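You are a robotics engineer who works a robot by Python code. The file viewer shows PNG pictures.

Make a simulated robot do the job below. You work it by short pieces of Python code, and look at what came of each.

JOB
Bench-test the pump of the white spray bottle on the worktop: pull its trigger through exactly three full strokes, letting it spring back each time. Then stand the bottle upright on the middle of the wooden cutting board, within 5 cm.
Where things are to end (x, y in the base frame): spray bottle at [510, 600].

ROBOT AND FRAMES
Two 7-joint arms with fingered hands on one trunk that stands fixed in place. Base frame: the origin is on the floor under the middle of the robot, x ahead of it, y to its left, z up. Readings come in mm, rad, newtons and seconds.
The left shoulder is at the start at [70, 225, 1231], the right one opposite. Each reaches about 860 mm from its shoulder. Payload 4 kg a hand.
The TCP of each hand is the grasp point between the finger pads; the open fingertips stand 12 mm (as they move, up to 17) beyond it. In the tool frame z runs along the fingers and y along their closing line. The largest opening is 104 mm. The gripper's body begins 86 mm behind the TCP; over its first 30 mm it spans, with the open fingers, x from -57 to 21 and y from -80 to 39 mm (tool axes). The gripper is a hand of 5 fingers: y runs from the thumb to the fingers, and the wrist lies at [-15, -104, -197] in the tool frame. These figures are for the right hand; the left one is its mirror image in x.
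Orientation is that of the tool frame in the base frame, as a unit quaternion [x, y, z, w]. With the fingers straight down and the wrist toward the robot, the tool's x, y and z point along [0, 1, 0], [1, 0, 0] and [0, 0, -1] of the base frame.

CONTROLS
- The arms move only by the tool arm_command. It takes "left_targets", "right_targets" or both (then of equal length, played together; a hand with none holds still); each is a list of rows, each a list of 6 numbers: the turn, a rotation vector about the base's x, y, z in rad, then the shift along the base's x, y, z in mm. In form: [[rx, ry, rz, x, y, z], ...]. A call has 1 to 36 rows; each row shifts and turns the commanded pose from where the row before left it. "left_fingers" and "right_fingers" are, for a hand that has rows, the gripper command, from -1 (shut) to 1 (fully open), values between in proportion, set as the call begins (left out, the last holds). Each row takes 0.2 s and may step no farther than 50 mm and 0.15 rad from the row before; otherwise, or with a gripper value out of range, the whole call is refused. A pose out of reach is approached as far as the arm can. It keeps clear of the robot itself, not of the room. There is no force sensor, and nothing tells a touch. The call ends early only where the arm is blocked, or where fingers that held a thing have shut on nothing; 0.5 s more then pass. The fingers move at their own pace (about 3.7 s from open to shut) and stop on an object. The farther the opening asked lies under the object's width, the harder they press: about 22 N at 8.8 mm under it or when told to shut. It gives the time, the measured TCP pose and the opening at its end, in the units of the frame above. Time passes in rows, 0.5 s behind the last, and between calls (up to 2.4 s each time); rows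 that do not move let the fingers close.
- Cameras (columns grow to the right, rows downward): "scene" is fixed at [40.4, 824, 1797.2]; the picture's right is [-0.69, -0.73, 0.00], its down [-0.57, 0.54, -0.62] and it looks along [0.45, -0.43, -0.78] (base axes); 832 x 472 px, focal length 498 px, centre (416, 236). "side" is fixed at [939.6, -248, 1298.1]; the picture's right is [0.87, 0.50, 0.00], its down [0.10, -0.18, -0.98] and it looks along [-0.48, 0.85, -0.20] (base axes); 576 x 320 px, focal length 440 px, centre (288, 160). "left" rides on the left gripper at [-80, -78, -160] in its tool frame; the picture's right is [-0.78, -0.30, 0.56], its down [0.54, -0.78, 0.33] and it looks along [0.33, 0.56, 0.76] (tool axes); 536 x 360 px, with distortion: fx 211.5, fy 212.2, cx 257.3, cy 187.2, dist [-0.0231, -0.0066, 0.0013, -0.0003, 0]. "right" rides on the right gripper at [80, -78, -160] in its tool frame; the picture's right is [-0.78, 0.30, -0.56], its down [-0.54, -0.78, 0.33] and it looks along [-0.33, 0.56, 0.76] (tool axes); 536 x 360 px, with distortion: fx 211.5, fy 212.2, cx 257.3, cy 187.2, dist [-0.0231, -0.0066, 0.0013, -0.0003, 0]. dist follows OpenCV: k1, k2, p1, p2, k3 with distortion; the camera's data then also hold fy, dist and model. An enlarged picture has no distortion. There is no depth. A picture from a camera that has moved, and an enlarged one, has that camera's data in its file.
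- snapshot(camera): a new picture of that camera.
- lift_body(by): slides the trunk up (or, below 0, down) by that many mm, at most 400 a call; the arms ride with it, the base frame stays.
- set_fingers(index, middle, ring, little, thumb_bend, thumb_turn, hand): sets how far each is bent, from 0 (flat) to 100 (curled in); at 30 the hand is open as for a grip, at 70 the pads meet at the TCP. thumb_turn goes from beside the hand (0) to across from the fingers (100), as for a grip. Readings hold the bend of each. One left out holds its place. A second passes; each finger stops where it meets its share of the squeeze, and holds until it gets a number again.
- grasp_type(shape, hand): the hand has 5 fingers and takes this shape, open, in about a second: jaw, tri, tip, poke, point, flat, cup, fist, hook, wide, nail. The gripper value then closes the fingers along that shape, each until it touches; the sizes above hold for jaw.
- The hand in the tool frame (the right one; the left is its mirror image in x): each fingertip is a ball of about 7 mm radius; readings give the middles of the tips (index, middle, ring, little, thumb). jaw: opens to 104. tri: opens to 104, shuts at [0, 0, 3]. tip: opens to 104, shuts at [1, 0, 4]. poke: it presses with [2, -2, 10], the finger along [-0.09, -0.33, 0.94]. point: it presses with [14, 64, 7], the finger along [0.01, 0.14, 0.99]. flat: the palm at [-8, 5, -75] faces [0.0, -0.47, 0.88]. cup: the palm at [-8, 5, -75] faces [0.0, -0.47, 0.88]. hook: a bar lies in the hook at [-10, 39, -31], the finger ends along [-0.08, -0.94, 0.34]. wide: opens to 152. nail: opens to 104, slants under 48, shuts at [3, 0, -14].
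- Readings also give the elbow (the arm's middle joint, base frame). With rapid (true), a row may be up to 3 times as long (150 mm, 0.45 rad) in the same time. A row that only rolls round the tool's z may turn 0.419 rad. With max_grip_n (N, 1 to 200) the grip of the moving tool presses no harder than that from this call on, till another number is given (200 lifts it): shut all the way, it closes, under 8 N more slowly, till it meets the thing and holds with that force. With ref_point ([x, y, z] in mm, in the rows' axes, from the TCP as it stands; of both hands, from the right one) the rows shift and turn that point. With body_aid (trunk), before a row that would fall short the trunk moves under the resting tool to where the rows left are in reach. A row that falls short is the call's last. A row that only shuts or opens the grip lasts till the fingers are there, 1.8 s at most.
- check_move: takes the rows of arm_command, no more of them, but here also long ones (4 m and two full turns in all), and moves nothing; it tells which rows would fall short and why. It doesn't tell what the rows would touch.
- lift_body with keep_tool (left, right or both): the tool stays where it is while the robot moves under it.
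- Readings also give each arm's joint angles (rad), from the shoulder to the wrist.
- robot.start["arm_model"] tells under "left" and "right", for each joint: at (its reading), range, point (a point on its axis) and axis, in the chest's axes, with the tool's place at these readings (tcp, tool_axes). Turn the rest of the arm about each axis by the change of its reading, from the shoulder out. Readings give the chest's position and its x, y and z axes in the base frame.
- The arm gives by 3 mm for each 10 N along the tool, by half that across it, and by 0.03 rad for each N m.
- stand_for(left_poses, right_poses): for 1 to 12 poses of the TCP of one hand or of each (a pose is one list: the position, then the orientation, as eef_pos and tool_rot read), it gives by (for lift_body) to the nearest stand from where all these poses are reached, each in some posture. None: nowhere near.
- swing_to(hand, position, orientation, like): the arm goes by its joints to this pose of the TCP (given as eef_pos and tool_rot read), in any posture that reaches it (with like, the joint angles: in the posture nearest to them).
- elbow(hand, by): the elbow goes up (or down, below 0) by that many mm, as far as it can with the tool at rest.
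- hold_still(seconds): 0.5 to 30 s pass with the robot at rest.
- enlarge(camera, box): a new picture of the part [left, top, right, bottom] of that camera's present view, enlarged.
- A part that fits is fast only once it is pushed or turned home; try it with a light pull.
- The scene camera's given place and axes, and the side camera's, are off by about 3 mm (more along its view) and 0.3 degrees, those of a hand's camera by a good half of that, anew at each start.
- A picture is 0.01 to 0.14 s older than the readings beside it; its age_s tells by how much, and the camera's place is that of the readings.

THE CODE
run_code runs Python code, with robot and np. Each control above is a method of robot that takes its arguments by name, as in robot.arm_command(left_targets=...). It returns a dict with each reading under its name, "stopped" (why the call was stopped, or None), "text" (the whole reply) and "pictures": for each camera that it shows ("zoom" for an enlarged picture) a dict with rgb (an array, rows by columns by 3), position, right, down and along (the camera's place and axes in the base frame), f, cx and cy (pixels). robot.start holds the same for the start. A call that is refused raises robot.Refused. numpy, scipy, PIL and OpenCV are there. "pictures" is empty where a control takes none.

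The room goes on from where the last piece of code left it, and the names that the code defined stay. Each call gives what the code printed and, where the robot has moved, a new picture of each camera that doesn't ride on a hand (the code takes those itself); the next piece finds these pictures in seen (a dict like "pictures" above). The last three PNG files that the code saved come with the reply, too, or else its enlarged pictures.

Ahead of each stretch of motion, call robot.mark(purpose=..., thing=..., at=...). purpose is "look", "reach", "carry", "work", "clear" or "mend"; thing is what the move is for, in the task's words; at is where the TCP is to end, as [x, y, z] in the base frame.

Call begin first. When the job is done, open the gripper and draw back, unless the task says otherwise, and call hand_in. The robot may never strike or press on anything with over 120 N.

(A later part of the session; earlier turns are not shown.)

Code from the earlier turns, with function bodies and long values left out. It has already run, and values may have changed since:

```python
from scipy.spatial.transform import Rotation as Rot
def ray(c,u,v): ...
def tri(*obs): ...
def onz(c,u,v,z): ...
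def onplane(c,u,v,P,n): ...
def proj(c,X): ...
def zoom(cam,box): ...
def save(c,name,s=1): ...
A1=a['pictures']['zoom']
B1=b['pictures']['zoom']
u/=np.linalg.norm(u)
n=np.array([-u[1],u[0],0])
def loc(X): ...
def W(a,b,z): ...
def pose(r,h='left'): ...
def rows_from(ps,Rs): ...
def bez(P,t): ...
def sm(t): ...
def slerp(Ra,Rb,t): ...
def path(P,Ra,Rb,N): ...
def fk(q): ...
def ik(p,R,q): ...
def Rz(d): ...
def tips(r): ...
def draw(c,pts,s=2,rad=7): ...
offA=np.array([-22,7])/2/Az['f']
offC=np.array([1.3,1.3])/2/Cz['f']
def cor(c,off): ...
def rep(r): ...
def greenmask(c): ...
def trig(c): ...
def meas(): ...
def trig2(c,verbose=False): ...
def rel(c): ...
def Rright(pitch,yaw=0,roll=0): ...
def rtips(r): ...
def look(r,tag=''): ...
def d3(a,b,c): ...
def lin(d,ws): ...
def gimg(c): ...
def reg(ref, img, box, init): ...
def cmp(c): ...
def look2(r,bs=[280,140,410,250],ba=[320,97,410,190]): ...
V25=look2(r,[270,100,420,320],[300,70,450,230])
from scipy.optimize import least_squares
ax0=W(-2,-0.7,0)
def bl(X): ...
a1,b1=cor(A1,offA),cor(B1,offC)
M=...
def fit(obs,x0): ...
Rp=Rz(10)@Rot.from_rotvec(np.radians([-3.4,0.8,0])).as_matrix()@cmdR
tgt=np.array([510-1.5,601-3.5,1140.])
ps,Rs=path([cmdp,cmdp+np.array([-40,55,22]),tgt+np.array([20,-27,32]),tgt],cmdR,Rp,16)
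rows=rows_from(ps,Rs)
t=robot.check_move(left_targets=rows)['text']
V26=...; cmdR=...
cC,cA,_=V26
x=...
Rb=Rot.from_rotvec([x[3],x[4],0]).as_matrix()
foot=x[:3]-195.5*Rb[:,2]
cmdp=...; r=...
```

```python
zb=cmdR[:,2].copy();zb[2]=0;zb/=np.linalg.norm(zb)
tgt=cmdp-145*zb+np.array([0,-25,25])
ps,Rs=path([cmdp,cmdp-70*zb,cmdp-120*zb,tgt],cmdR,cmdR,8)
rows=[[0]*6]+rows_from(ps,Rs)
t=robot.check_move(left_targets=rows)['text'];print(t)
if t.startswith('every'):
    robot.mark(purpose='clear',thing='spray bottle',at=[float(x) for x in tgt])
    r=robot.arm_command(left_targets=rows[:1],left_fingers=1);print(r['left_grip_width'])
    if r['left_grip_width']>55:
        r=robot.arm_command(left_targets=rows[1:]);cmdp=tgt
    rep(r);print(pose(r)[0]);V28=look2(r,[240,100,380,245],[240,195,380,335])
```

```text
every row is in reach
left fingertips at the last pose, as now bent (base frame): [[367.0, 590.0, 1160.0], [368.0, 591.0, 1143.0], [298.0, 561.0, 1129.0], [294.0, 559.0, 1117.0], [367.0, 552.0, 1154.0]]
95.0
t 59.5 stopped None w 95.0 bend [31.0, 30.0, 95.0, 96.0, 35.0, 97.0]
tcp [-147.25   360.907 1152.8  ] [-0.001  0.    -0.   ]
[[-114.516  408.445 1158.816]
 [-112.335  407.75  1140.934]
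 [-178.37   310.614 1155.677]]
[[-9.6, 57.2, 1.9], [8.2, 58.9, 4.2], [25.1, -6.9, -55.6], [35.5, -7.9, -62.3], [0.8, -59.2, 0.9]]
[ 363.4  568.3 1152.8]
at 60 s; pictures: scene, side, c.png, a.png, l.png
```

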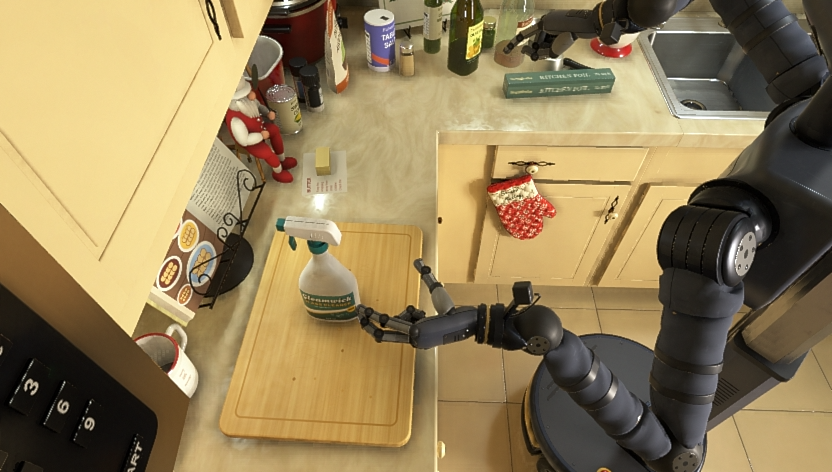

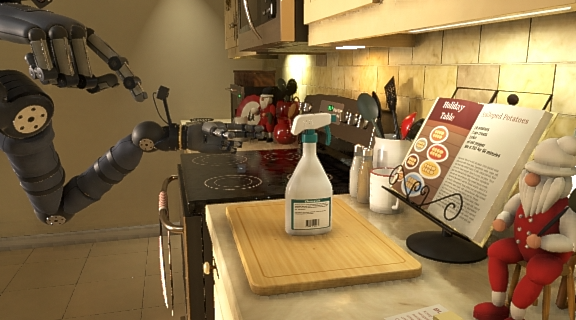

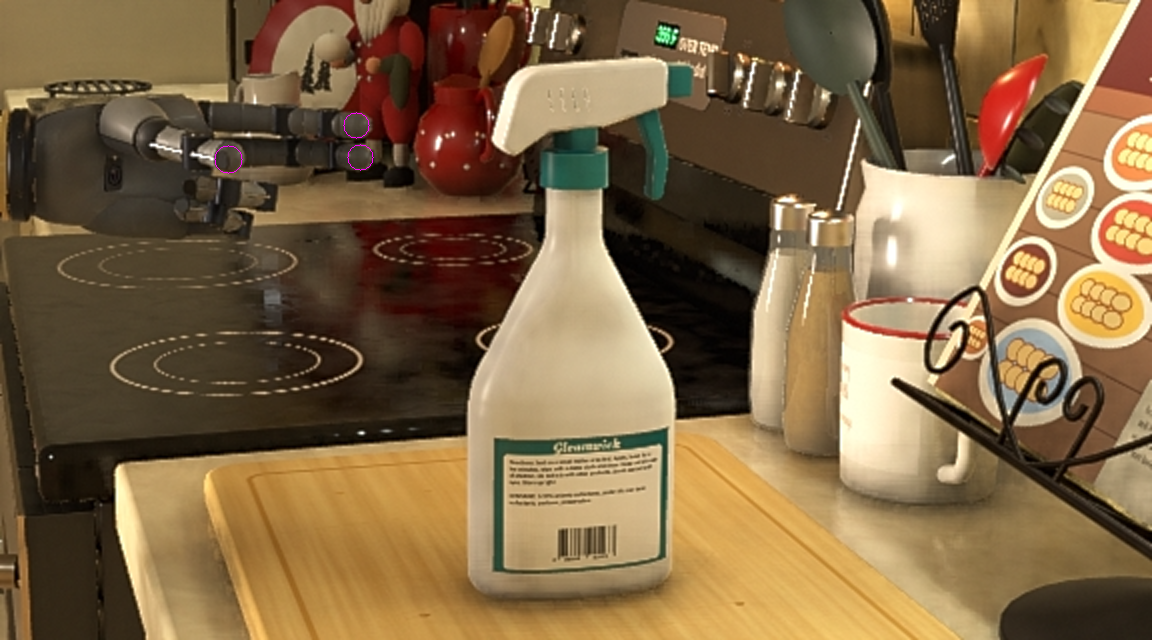

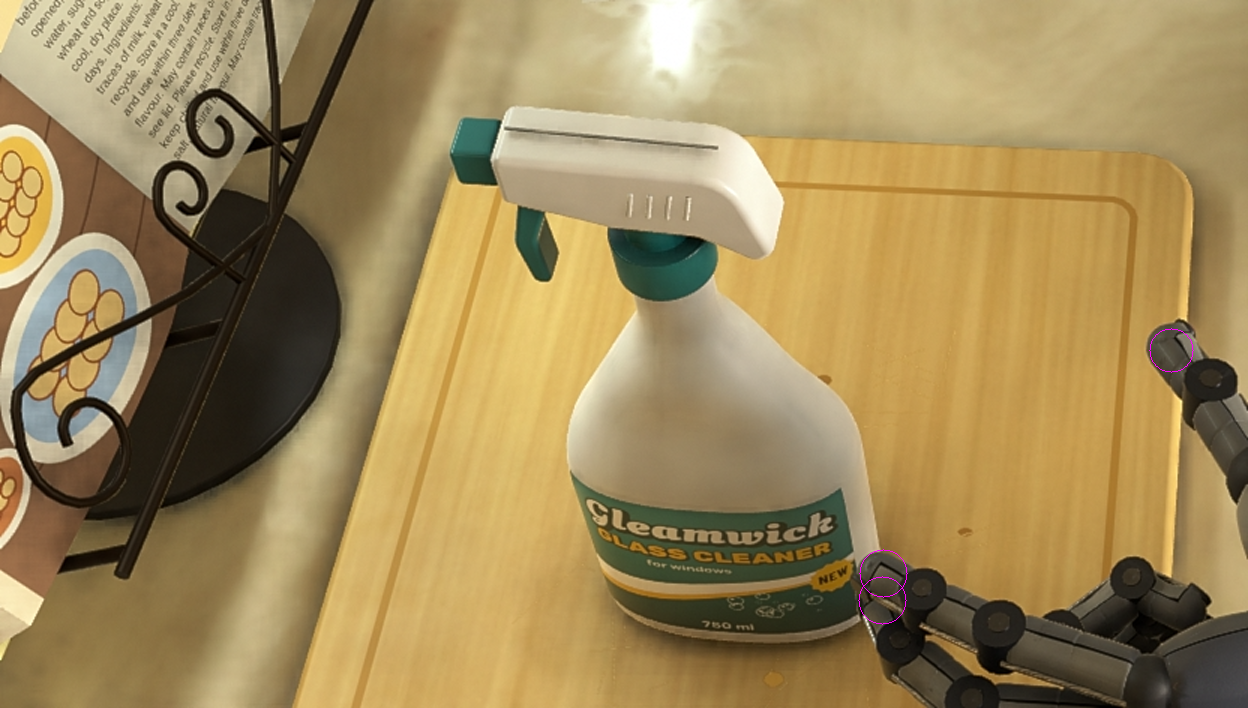

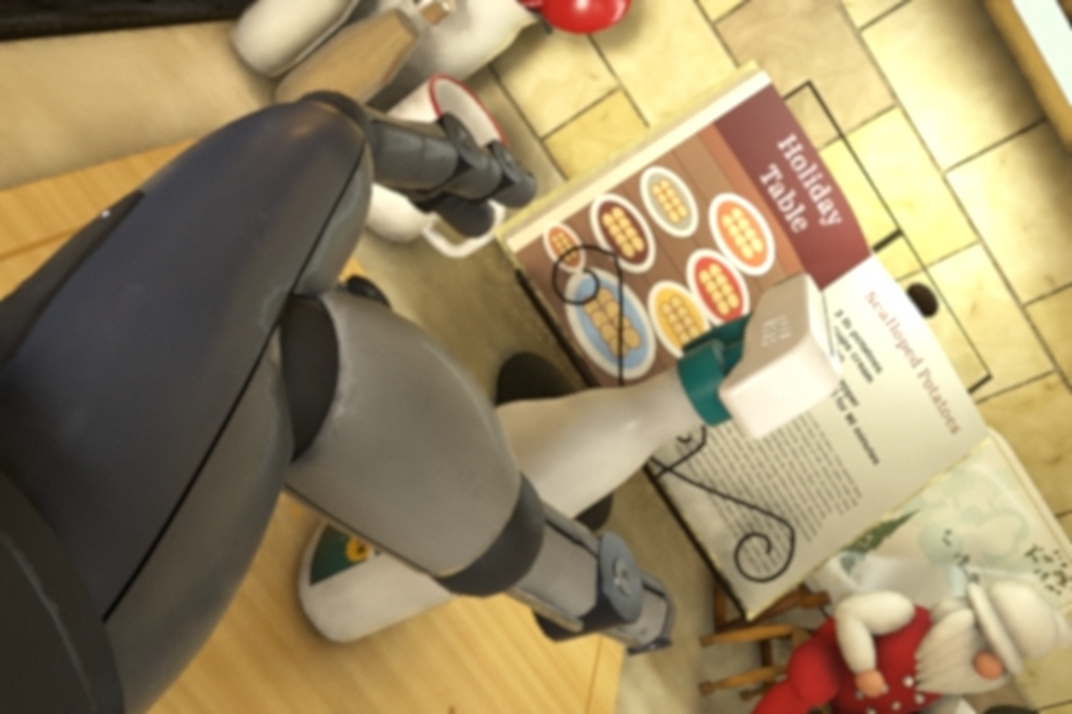

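```python
cC,cA,_=V28
x=fit([('F',cA,(505/1.5,128/1.5)),('B',cA,(718/1.5,148/1.5)),('ml',cA,(728/1.5,626/1.5)),('F',cC,(654/2,57/2)),('T',cC,(654/2,197/2)),('bar',cC,(587/2,540/2))],np.r_[510,600,1130,0,0,0.75])
print(x[:3],np.degrees(x[3:]),'off target',np.hypot(x[0]-510,x[1]-600))
print(r['right_shape'],r['right_grip_width'],r['right_eef_pos'])
```

```text
res [ 0.1  0.7  0.2 -0.4 -0.7 -0.2  0.6 -0.6 -0.2  0.1 -0.6  0.5]
[ 511.207  597.633 1128.931] [ 0.172  0.036 43.524] off target 2.6572944546622908
point 0.1 [500.4, 69.4, 1250.4]
at 60 s; pictures: none, as the robot has not moved
```

```python
robot.mark(purpose='clear',thing='spray bottle',at=[float(v) for v in r['right_eef_pos']])
r=robot.grasp_type(shape='jaw',hand='right');print(r['right_grip_width'],r['left_grip_width'],r['stopped'])
```

```text
94.8 95.0 None
at 61 s; pictures: scene, side
```

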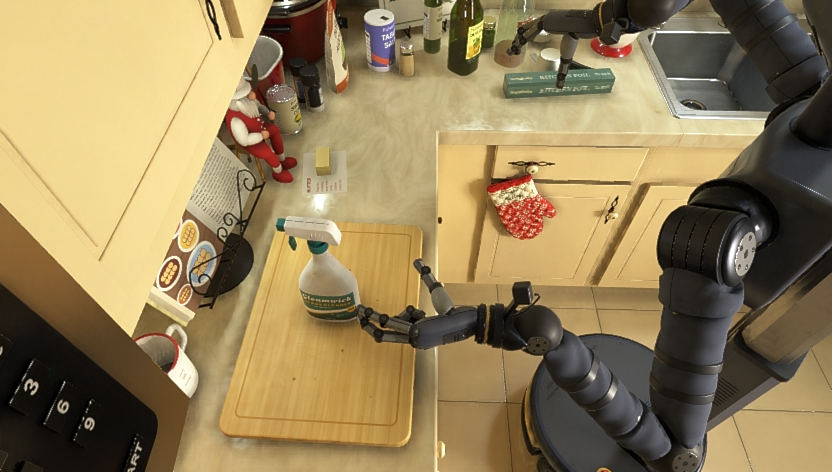

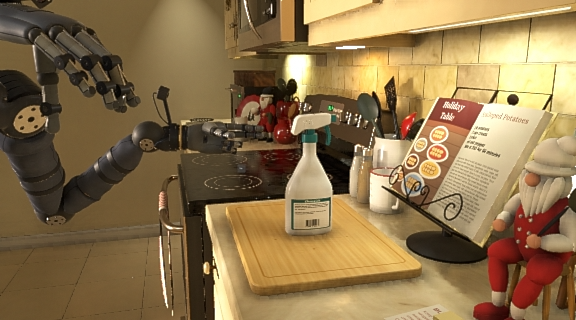

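Request:
hand_in()

```text
Handed in.
```

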